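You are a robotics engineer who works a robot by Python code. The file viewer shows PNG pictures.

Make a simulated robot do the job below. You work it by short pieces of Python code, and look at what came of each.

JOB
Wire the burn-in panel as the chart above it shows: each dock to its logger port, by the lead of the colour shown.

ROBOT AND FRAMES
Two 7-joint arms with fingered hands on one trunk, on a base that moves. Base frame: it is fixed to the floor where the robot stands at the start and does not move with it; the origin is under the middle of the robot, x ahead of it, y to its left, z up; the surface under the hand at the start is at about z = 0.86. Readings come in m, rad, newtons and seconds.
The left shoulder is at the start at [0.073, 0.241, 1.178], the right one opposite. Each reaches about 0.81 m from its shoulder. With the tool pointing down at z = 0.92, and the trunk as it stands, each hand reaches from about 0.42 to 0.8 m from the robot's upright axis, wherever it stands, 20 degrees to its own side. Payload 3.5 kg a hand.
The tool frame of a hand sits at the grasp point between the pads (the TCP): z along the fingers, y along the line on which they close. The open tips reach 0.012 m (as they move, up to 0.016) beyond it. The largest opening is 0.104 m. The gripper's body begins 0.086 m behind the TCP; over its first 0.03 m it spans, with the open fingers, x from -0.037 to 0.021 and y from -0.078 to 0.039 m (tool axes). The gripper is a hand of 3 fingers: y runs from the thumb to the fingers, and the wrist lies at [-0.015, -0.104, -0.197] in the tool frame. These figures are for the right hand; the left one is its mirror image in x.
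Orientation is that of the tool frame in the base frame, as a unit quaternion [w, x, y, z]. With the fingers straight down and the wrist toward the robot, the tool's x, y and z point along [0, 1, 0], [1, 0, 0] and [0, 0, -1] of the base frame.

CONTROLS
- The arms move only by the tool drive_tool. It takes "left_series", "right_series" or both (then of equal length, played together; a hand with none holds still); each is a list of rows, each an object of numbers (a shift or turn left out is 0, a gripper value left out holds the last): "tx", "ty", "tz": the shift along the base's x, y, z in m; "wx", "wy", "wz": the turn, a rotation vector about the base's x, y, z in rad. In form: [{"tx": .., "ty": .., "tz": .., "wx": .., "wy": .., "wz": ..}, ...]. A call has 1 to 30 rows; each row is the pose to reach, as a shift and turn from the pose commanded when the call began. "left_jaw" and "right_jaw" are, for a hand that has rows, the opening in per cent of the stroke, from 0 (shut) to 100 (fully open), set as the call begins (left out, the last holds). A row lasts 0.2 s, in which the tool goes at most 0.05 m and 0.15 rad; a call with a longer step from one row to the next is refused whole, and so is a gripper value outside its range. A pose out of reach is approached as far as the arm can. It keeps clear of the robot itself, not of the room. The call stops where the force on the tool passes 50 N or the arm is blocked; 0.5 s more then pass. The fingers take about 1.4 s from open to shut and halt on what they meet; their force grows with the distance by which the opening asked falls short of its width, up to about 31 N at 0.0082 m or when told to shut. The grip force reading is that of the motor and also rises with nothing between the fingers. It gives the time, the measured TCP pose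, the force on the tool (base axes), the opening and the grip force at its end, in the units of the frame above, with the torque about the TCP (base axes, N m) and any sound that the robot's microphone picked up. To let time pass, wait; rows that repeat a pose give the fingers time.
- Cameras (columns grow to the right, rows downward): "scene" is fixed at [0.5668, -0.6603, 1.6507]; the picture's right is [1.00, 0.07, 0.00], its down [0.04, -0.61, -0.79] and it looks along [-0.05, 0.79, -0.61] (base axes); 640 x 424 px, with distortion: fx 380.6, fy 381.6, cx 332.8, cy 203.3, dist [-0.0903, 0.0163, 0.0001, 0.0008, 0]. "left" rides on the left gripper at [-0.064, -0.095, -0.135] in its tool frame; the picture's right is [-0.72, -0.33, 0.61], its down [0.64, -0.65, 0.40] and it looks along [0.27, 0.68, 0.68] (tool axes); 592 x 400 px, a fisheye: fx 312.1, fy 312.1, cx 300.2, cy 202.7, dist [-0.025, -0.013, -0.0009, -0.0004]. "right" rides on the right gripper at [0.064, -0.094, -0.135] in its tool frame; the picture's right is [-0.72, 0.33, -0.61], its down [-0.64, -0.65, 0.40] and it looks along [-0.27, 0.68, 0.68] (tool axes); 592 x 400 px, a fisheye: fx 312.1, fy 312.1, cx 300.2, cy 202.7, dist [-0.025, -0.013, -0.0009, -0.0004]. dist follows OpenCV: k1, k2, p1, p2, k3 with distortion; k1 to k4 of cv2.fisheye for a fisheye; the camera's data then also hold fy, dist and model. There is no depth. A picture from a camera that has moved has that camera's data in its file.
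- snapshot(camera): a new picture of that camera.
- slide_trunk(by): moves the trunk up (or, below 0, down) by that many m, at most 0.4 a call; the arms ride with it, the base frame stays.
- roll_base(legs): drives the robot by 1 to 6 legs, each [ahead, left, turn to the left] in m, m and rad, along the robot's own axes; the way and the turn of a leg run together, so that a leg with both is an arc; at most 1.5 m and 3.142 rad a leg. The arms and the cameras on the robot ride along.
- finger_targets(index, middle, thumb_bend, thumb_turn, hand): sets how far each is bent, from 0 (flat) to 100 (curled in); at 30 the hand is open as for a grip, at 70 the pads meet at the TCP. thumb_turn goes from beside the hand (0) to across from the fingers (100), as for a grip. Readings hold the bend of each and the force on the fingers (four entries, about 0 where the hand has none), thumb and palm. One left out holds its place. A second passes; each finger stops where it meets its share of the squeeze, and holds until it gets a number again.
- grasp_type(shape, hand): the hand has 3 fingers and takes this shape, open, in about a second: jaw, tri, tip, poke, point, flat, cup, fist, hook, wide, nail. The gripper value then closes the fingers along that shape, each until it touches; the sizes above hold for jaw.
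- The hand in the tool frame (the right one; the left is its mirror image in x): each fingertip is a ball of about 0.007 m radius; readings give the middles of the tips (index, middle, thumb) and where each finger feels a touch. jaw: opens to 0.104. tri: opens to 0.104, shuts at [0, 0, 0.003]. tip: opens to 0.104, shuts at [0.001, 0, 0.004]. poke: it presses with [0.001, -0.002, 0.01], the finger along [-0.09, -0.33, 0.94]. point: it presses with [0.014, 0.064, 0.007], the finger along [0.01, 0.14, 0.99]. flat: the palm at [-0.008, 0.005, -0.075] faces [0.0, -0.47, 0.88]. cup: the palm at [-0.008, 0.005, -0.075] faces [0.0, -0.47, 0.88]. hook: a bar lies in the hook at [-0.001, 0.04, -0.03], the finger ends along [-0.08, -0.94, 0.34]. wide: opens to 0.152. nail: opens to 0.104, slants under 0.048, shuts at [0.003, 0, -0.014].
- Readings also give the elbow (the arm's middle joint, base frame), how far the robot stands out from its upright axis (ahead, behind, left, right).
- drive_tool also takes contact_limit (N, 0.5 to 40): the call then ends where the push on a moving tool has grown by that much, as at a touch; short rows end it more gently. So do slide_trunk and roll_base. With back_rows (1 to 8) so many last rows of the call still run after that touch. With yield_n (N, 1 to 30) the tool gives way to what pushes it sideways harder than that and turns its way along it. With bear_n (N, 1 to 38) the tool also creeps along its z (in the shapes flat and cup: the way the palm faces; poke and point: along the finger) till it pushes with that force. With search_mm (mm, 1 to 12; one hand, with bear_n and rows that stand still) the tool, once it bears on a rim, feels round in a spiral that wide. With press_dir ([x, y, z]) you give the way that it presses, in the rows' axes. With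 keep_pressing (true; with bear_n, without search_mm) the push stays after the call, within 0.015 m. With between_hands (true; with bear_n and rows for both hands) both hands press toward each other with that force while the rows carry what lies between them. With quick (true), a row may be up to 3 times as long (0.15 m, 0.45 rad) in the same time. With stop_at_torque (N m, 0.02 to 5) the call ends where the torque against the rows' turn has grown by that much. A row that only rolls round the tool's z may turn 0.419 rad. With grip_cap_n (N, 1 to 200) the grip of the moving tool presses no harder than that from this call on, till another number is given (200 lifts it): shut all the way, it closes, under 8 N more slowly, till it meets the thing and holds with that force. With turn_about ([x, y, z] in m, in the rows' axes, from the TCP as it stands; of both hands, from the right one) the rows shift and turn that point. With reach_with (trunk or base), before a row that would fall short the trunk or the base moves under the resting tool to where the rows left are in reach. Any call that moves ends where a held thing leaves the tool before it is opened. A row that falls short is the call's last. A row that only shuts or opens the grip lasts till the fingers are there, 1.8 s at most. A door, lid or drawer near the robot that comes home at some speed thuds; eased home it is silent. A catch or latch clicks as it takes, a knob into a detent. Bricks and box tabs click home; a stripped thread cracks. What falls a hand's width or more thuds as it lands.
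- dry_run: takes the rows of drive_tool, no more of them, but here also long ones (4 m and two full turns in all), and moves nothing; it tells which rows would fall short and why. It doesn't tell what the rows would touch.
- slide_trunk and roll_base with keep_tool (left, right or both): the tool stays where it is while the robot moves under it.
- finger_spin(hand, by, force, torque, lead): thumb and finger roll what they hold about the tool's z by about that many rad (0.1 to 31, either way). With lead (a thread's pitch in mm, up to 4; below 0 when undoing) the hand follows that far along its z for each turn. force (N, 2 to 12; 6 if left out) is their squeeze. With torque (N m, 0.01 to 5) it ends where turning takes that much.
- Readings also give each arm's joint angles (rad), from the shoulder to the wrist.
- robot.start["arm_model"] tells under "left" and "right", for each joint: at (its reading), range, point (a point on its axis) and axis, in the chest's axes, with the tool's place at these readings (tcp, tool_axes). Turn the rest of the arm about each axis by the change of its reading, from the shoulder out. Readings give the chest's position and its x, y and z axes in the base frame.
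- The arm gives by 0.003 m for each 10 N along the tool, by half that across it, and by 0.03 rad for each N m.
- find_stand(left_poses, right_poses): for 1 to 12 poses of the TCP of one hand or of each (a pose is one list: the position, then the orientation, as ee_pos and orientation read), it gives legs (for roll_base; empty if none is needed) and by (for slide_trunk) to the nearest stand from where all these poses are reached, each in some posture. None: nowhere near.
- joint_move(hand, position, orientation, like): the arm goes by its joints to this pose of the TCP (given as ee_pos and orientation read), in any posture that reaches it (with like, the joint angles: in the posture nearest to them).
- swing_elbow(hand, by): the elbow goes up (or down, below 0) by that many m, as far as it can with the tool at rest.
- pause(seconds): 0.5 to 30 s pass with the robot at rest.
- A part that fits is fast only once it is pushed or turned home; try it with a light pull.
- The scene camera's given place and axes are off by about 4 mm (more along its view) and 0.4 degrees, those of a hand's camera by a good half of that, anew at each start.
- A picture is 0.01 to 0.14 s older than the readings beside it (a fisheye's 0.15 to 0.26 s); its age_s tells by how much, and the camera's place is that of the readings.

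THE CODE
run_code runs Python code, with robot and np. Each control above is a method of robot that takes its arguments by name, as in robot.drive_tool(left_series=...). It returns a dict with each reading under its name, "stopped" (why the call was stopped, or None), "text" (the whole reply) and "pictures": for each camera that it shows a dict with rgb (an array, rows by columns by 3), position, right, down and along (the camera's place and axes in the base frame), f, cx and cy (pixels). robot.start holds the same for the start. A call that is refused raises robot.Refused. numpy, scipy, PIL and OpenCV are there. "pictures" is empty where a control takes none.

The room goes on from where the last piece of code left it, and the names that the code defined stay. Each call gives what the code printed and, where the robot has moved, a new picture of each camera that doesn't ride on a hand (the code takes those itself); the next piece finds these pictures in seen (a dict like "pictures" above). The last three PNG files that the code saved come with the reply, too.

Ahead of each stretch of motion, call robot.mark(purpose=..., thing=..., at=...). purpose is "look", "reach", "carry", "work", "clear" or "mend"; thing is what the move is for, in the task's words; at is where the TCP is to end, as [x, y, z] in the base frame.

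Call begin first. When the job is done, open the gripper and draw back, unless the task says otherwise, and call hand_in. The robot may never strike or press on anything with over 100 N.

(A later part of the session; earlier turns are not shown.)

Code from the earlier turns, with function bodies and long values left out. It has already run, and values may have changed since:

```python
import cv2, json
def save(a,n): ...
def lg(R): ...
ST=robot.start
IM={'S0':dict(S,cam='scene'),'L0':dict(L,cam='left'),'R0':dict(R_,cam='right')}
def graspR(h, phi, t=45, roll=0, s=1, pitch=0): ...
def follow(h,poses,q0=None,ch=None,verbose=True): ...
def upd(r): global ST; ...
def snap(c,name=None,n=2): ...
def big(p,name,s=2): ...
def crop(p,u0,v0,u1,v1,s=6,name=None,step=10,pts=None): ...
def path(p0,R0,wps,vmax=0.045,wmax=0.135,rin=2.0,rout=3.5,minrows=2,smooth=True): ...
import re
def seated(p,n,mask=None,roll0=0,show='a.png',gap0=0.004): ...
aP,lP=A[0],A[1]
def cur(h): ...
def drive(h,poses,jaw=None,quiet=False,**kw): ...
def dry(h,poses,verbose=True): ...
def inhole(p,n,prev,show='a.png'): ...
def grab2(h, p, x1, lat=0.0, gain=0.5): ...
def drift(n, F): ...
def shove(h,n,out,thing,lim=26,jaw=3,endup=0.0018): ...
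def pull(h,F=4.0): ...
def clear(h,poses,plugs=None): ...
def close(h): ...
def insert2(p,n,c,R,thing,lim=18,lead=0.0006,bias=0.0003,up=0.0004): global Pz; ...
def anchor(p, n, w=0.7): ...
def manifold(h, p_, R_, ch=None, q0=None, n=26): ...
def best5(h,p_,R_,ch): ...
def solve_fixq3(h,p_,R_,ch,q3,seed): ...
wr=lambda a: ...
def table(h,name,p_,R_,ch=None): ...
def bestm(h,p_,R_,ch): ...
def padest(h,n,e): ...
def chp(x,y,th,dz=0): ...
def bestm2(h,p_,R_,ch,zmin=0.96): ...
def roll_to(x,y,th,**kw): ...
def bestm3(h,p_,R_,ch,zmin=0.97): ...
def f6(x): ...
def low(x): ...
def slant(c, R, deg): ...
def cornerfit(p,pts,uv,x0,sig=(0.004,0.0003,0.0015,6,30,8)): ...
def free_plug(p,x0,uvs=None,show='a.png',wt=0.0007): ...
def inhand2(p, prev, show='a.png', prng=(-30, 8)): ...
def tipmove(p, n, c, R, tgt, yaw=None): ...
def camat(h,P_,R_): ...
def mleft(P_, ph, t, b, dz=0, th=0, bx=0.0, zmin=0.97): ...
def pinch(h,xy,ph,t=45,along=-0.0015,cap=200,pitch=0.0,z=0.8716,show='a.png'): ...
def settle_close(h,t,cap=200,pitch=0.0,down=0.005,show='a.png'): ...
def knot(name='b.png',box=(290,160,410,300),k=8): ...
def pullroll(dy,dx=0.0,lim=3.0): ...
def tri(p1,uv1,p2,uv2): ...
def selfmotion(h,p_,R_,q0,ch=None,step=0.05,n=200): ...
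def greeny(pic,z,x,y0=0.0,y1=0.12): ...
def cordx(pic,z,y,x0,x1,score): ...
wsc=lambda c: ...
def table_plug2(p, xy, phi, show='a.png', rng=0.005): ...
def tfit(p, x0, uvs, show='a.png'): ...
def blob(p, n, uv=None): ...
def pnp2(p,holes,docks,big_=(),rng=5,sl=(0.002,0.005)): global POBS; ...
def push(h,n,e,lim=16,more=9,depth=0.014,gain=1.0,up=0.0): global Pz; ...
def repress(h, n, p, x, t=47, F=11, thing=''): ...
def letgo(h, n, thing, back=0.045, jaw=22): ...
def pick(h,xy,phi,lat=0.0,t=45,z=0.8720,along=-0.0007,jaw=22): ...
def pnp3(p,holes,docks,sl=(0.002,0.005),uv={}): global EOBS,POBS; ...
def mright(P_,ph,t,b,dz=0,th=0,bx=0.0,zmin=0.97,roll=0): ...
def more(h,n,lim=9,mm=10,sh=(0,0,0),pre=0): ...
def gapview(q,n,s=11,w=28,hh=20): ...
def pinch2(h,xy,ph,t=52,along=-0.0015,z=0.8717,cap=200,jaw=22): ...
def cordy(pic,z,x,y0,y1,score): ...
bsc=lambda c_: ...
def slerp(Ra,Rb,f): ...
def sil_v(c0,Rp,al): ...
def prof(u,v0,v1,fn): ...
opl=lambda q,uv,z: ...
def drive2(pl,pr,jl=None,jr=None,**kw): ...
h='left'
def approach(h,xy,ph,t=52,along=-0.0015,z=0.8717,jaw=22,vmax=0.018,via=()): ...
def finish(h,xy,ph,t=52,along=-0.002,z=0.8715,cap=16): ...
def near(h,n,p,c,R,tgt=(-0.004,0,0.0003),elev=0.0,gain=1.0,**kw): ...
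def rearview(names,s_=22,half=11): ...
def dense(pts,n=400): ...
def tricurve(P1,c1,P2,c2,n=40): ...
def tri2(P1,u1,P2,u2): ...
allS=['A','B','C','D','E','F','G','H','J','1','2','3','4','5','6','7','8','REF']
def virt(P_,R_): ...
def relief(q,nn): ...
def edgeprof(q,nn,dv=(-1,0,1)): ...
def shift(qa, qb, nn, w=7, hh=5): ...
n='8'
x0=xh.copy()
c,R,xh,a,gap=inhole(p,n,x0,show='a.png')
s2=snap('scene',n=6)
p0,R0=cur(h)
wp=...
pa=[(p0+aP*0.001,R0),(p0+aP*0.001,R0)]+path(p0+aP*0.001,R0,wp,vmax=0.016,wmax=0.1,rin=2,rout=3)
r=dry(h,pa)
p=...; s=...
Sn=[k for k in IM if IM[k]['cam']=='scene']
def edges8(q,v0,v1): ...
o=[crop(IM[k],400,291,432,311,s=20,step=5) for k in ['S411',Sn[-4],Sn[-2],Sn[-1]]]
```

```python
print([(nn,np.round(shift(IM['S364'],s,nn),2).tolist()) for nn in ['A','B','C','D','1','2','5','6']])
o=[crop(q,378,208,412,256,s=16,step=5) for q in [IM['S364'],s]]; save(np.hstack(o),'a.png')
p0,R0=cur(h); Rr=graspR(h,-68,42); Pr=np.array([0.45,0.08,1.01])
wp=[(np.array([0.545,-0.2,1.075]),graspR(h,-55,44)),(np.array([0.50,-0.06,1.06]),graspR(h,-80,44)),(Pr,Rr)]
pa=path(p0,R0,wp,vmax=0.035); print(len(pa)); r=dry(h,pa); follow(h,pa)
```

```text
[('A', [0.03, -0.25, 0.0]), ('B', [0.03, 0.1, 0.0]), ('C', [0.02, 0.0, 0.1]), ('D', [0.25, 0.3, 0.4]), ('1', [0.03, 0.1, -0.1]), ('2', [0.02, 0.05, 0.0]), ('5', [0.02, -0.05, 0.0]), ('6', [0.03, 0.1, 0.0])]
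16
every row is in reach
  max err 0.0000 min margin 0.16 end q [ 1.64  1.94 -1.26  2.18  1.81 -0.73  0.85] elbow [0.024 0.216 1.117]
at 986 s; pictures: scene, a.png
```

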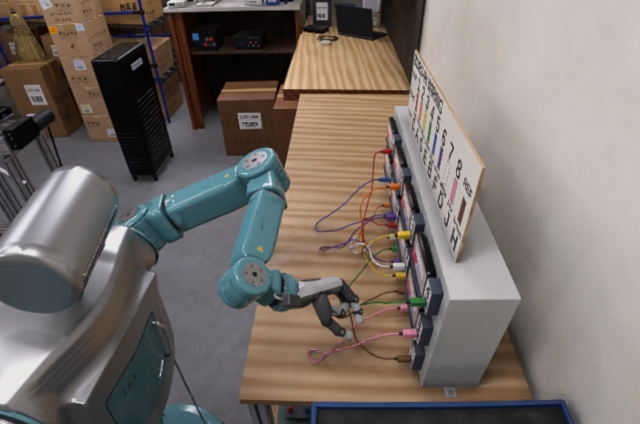

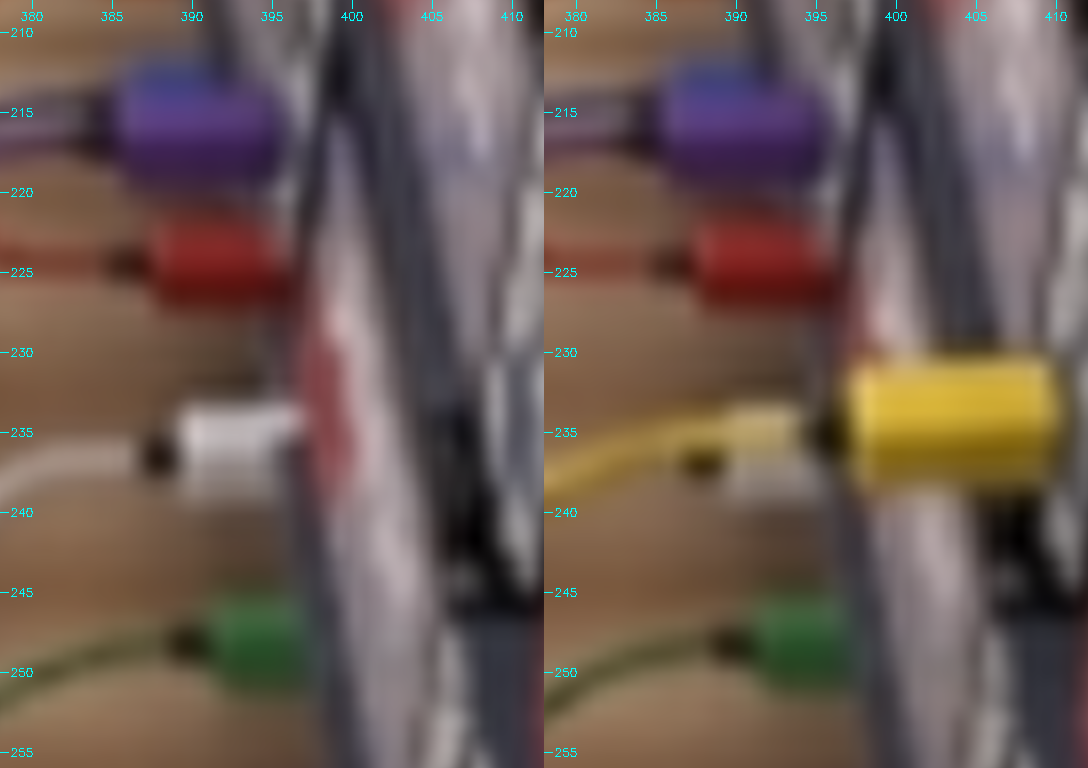

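```python
robot.mark(purpose='clear',thing='burn-in panel',at=Pr.tolist()); drive(h,pa,jaw=50)
p=snap(h,n=4); big(p,'a.png'); s=snap('scene',n=12); crop(s,290,120,500,395,s=4,name='b.png')
print([(nn,np.round(shift(IM['S422'],s,nn),2).tolist()) for nn in allS]); print(ST['left_contact_force'],ST['right_contact_force'],ST['right_ee_pos'])
```

```text
t=989.2 stop=None p=[0.4502 0.0801 1.0074] F=[0.4, 1.1, -0.7] T=[0.0, -0.02, 0.0] w=0.0507 g=0.0 ff=[0.1, 0.0, 0.0, 0.0, 0.0, 0.0]
   tips [[0.0006, 0.0326, 0.0041], [0.0088, -0.0036, -0.0463], [0.0005, -0.0345, 0.0032]] q [2.115, 1.92, -1.63, 2.176, 1.702, -0.892, 0.887]
    left joints allow a turn about the tool's z of: [1.571, -2.443]
[('A', [0.02, -0.05, 0.0]), ('B', [0.01, -0.05, 0.0]), ('C', [0.01, 0.0, 0.0]), ('D', [0.03, 0.0, 0.1]), ('E', [0.01, 0.0, 0.0]), ('F', [0.02, 0.0, 0.0]), ('G', [0.02, -0.05, 0.0]), ('H', [0.01, 0.0, 0.0]), ('J', [0.01, 0.0, 0.0]), ('1', [0.01, 0.0, 0.0]), ('2', [0.01, 0.0, 0.0]), ('3', [0.01, 0.0, 0.0]), ('4', [0.02, 0.0, 0.0]), ('5', [0.01, -0.05, 0.0]), ('6', [0.01, -0.05, 0.0]), ('7', [0.01, 0.0, 0.0]), ('8', [0.01, -0.05, 0.0]), ('REF', [0.02, 0.05, 0.0])]
[0.4, 1.1, -0.7] [-0.1, -0.1, -0.6] [0.3681, -0.787, 1.0085]
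at 989 s; pictures: scene, a.png, b.png
```

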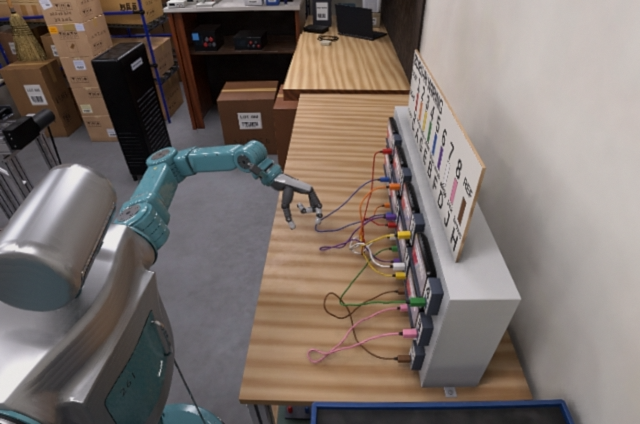

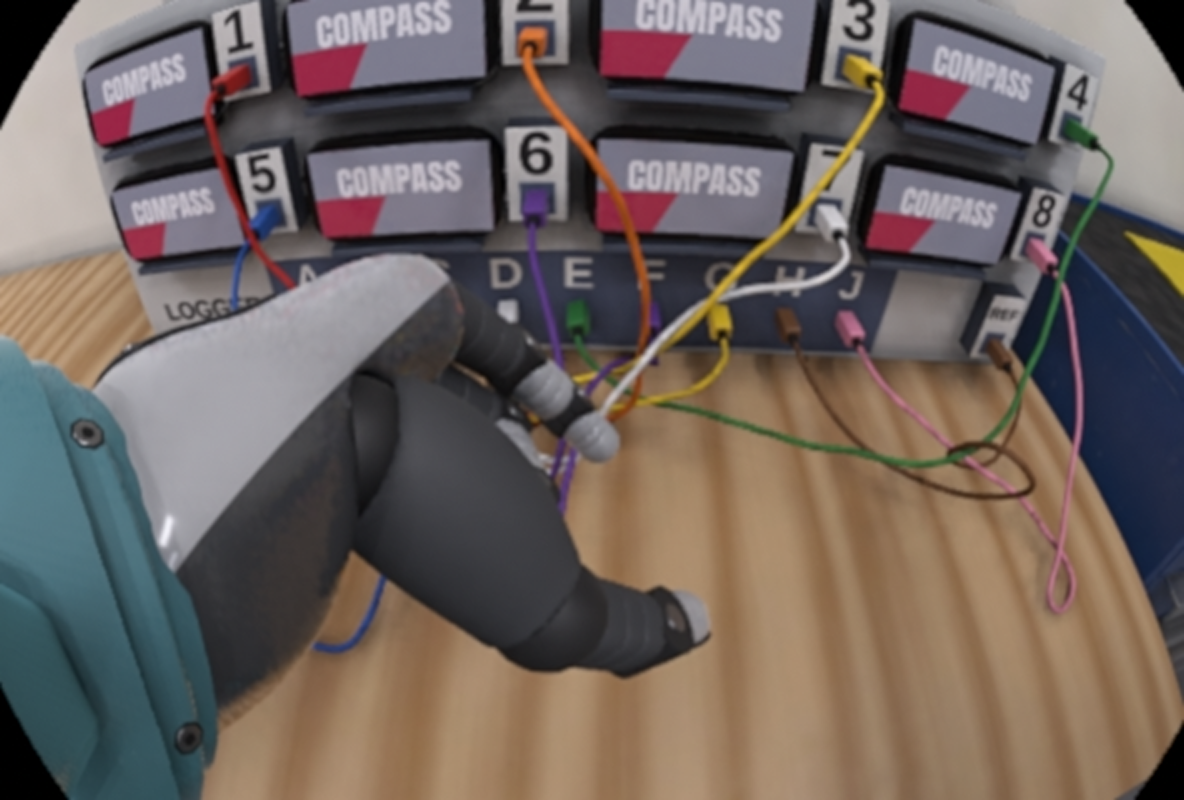

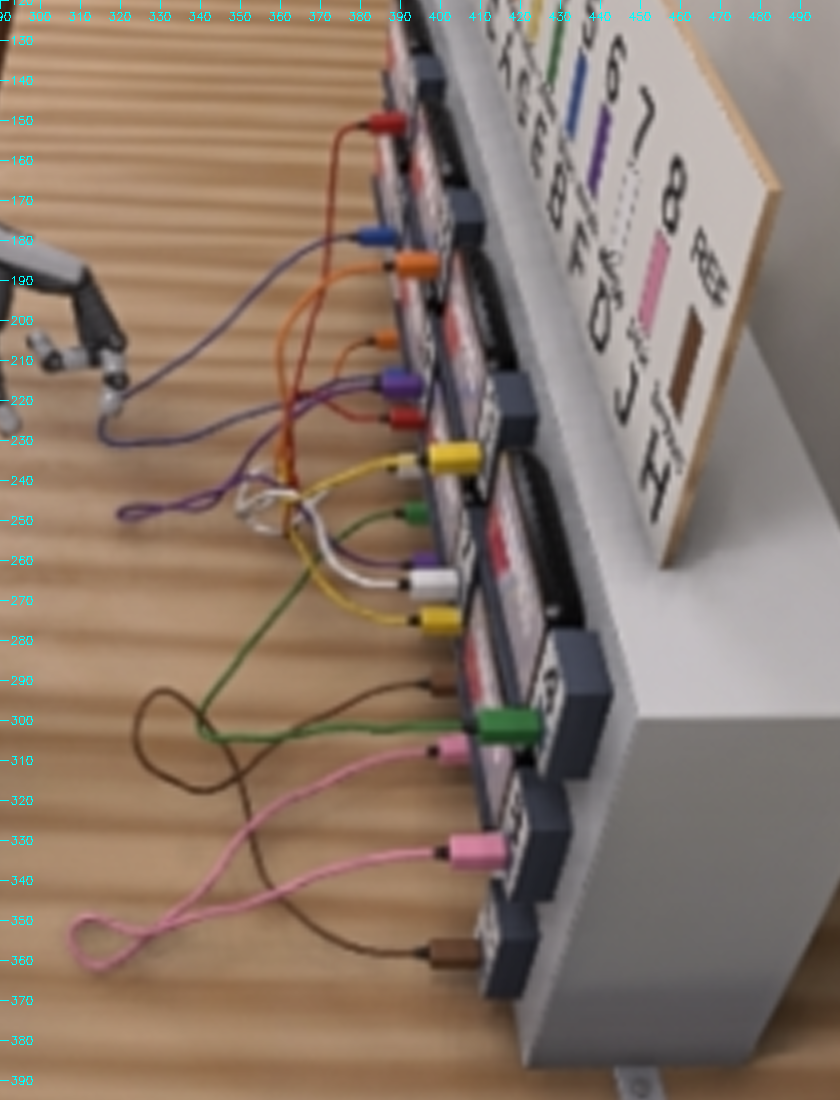

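```python
s0=s; r=upd(robot.pause(seconds=10)); print(re.findall('heard.*',r['text']))
s=snap('scene',n=12); print([(nn,np.round(shift(s0,s,nn),2).tolist()) for nn in allS])
o=rearview(allS,s_=14); o=[x[:166,:306] for x in o]; save(np.vstack([np.hstack(o[i:i+3]) for i in range(0,18,3)]),'a.png')
st=robot.start['pictures']['scene']['rgb']; save(np.vstack([cv2.resize(st,None,fx=1.6,fy=1.6),cv2.resize(s['rgb'],None,fx=1.6,fy=1.6)]),'b.png')
```

```text
[]
[('A', [0.0, 0.0, 0.0]), ('B', [0.0, 0.0, 0.0]), ('C', [0.0, 0.0, 0.0]), ('D', [0.0, 0.0, 0.0]), ('E', [0.0, 0.0, 0.0]), ('F', [0.0, 0.0, 0.0]), ('G', [0.0, 0.0, 0.0]), ('H', [0.01, 0.0, 0.0]), ('J', [0.0, 0.0, 0.0]), ('1', [0.0, 0.0, 0.0]), ('2', [0.0, 0.0, 0.0]), ('3', [0.0, 0.0, 0.0]), ('4', [0.01, 0.0, 0.0]), ('5', [0.0, 0.0, 0.0]), ('6', [0.0, 0.0, 0.0]), ('7', [0.0, 0.0, 0.0]), ('8', [0.0, 0.0, 0.0]), ('REF', [0.0, 0.0, 0.0])]
at 999 s; pictures: scene, a.png, b.png
```

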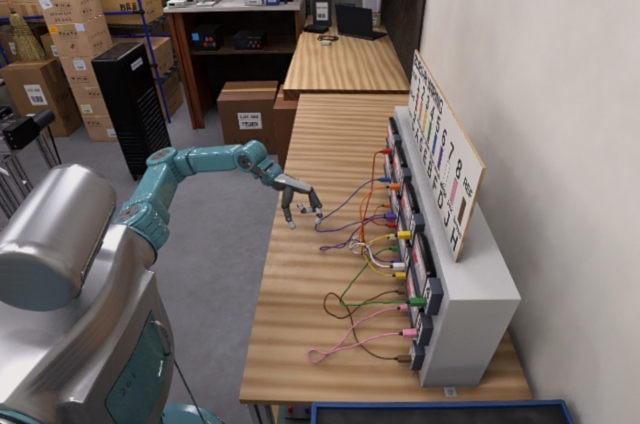

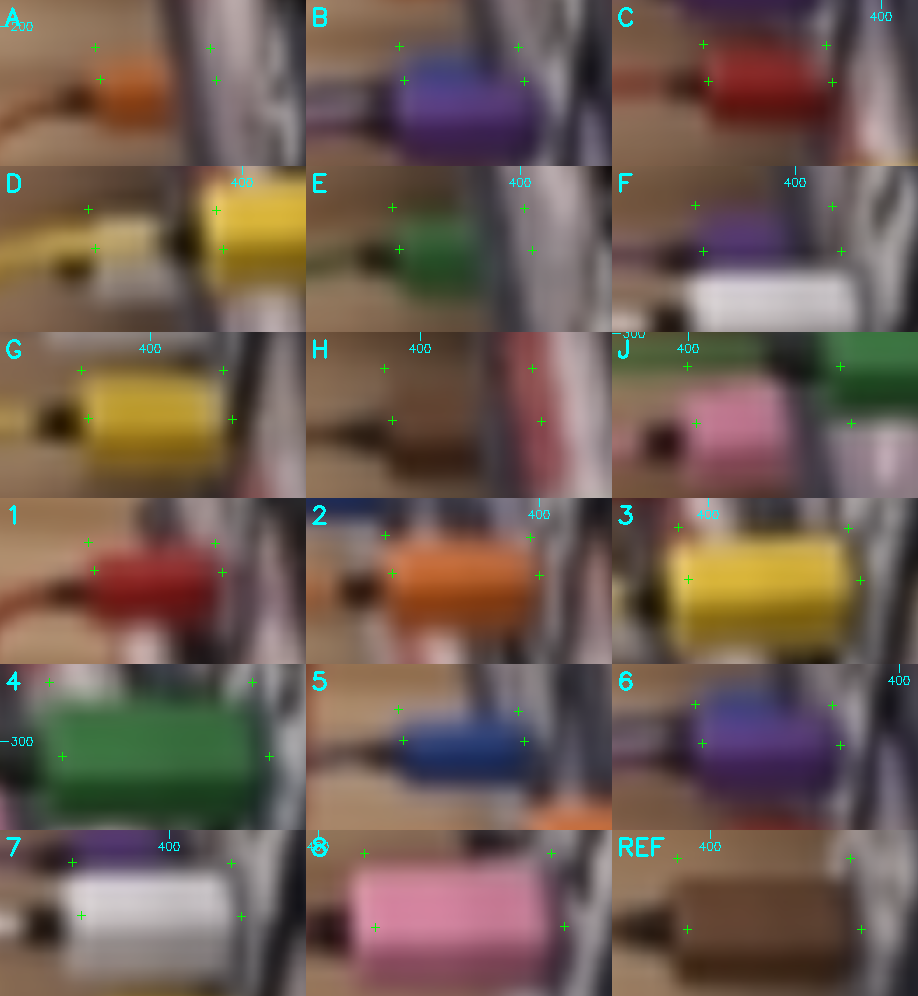

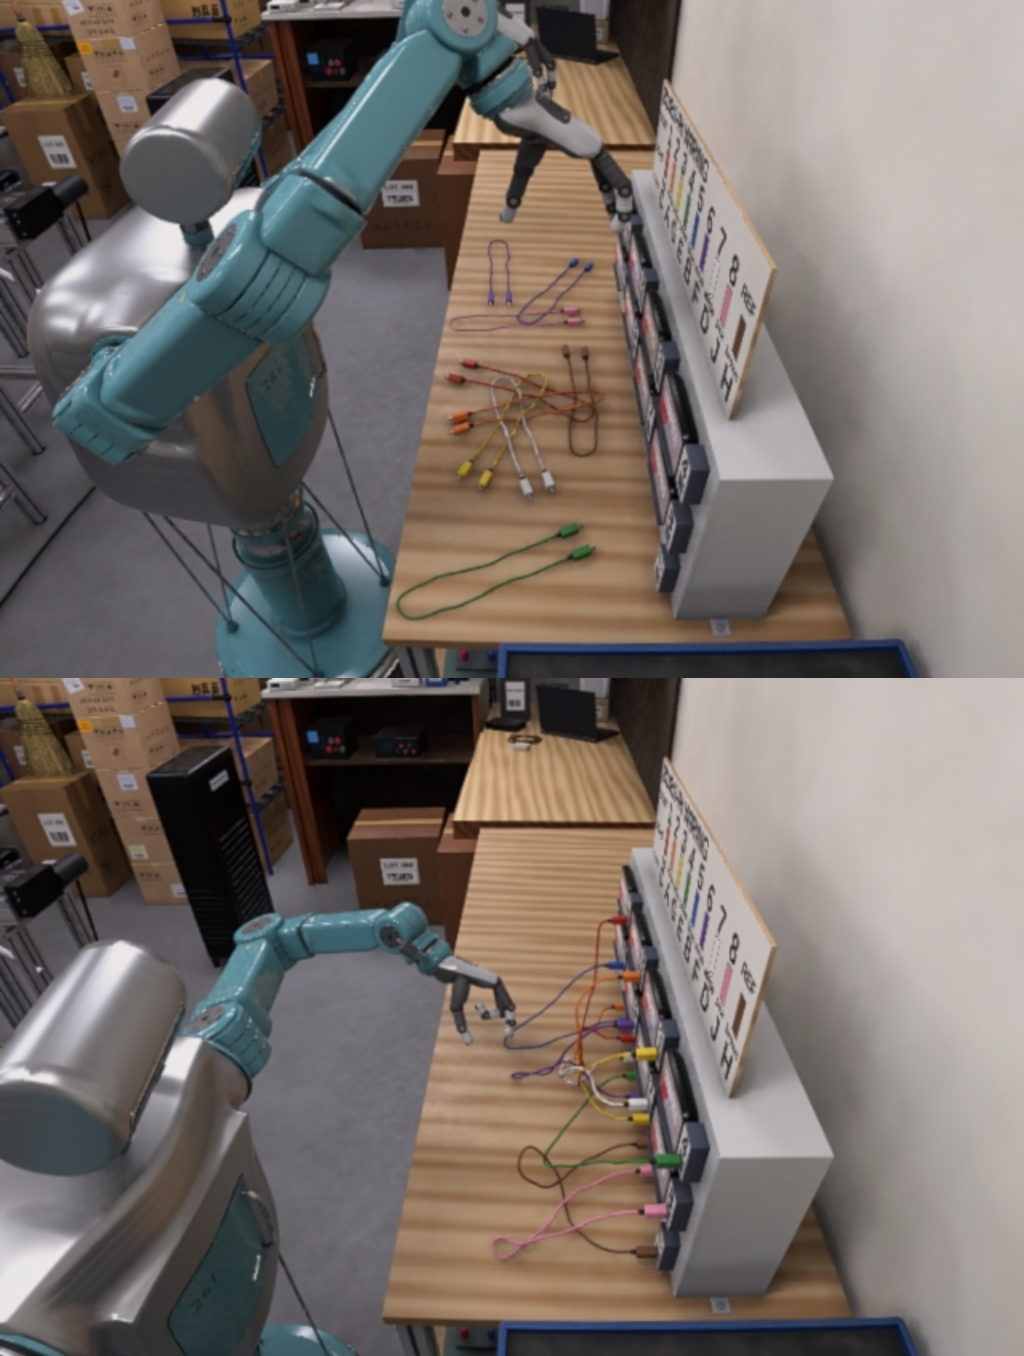

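Request:
hand_in()

```text
Handed in.
```

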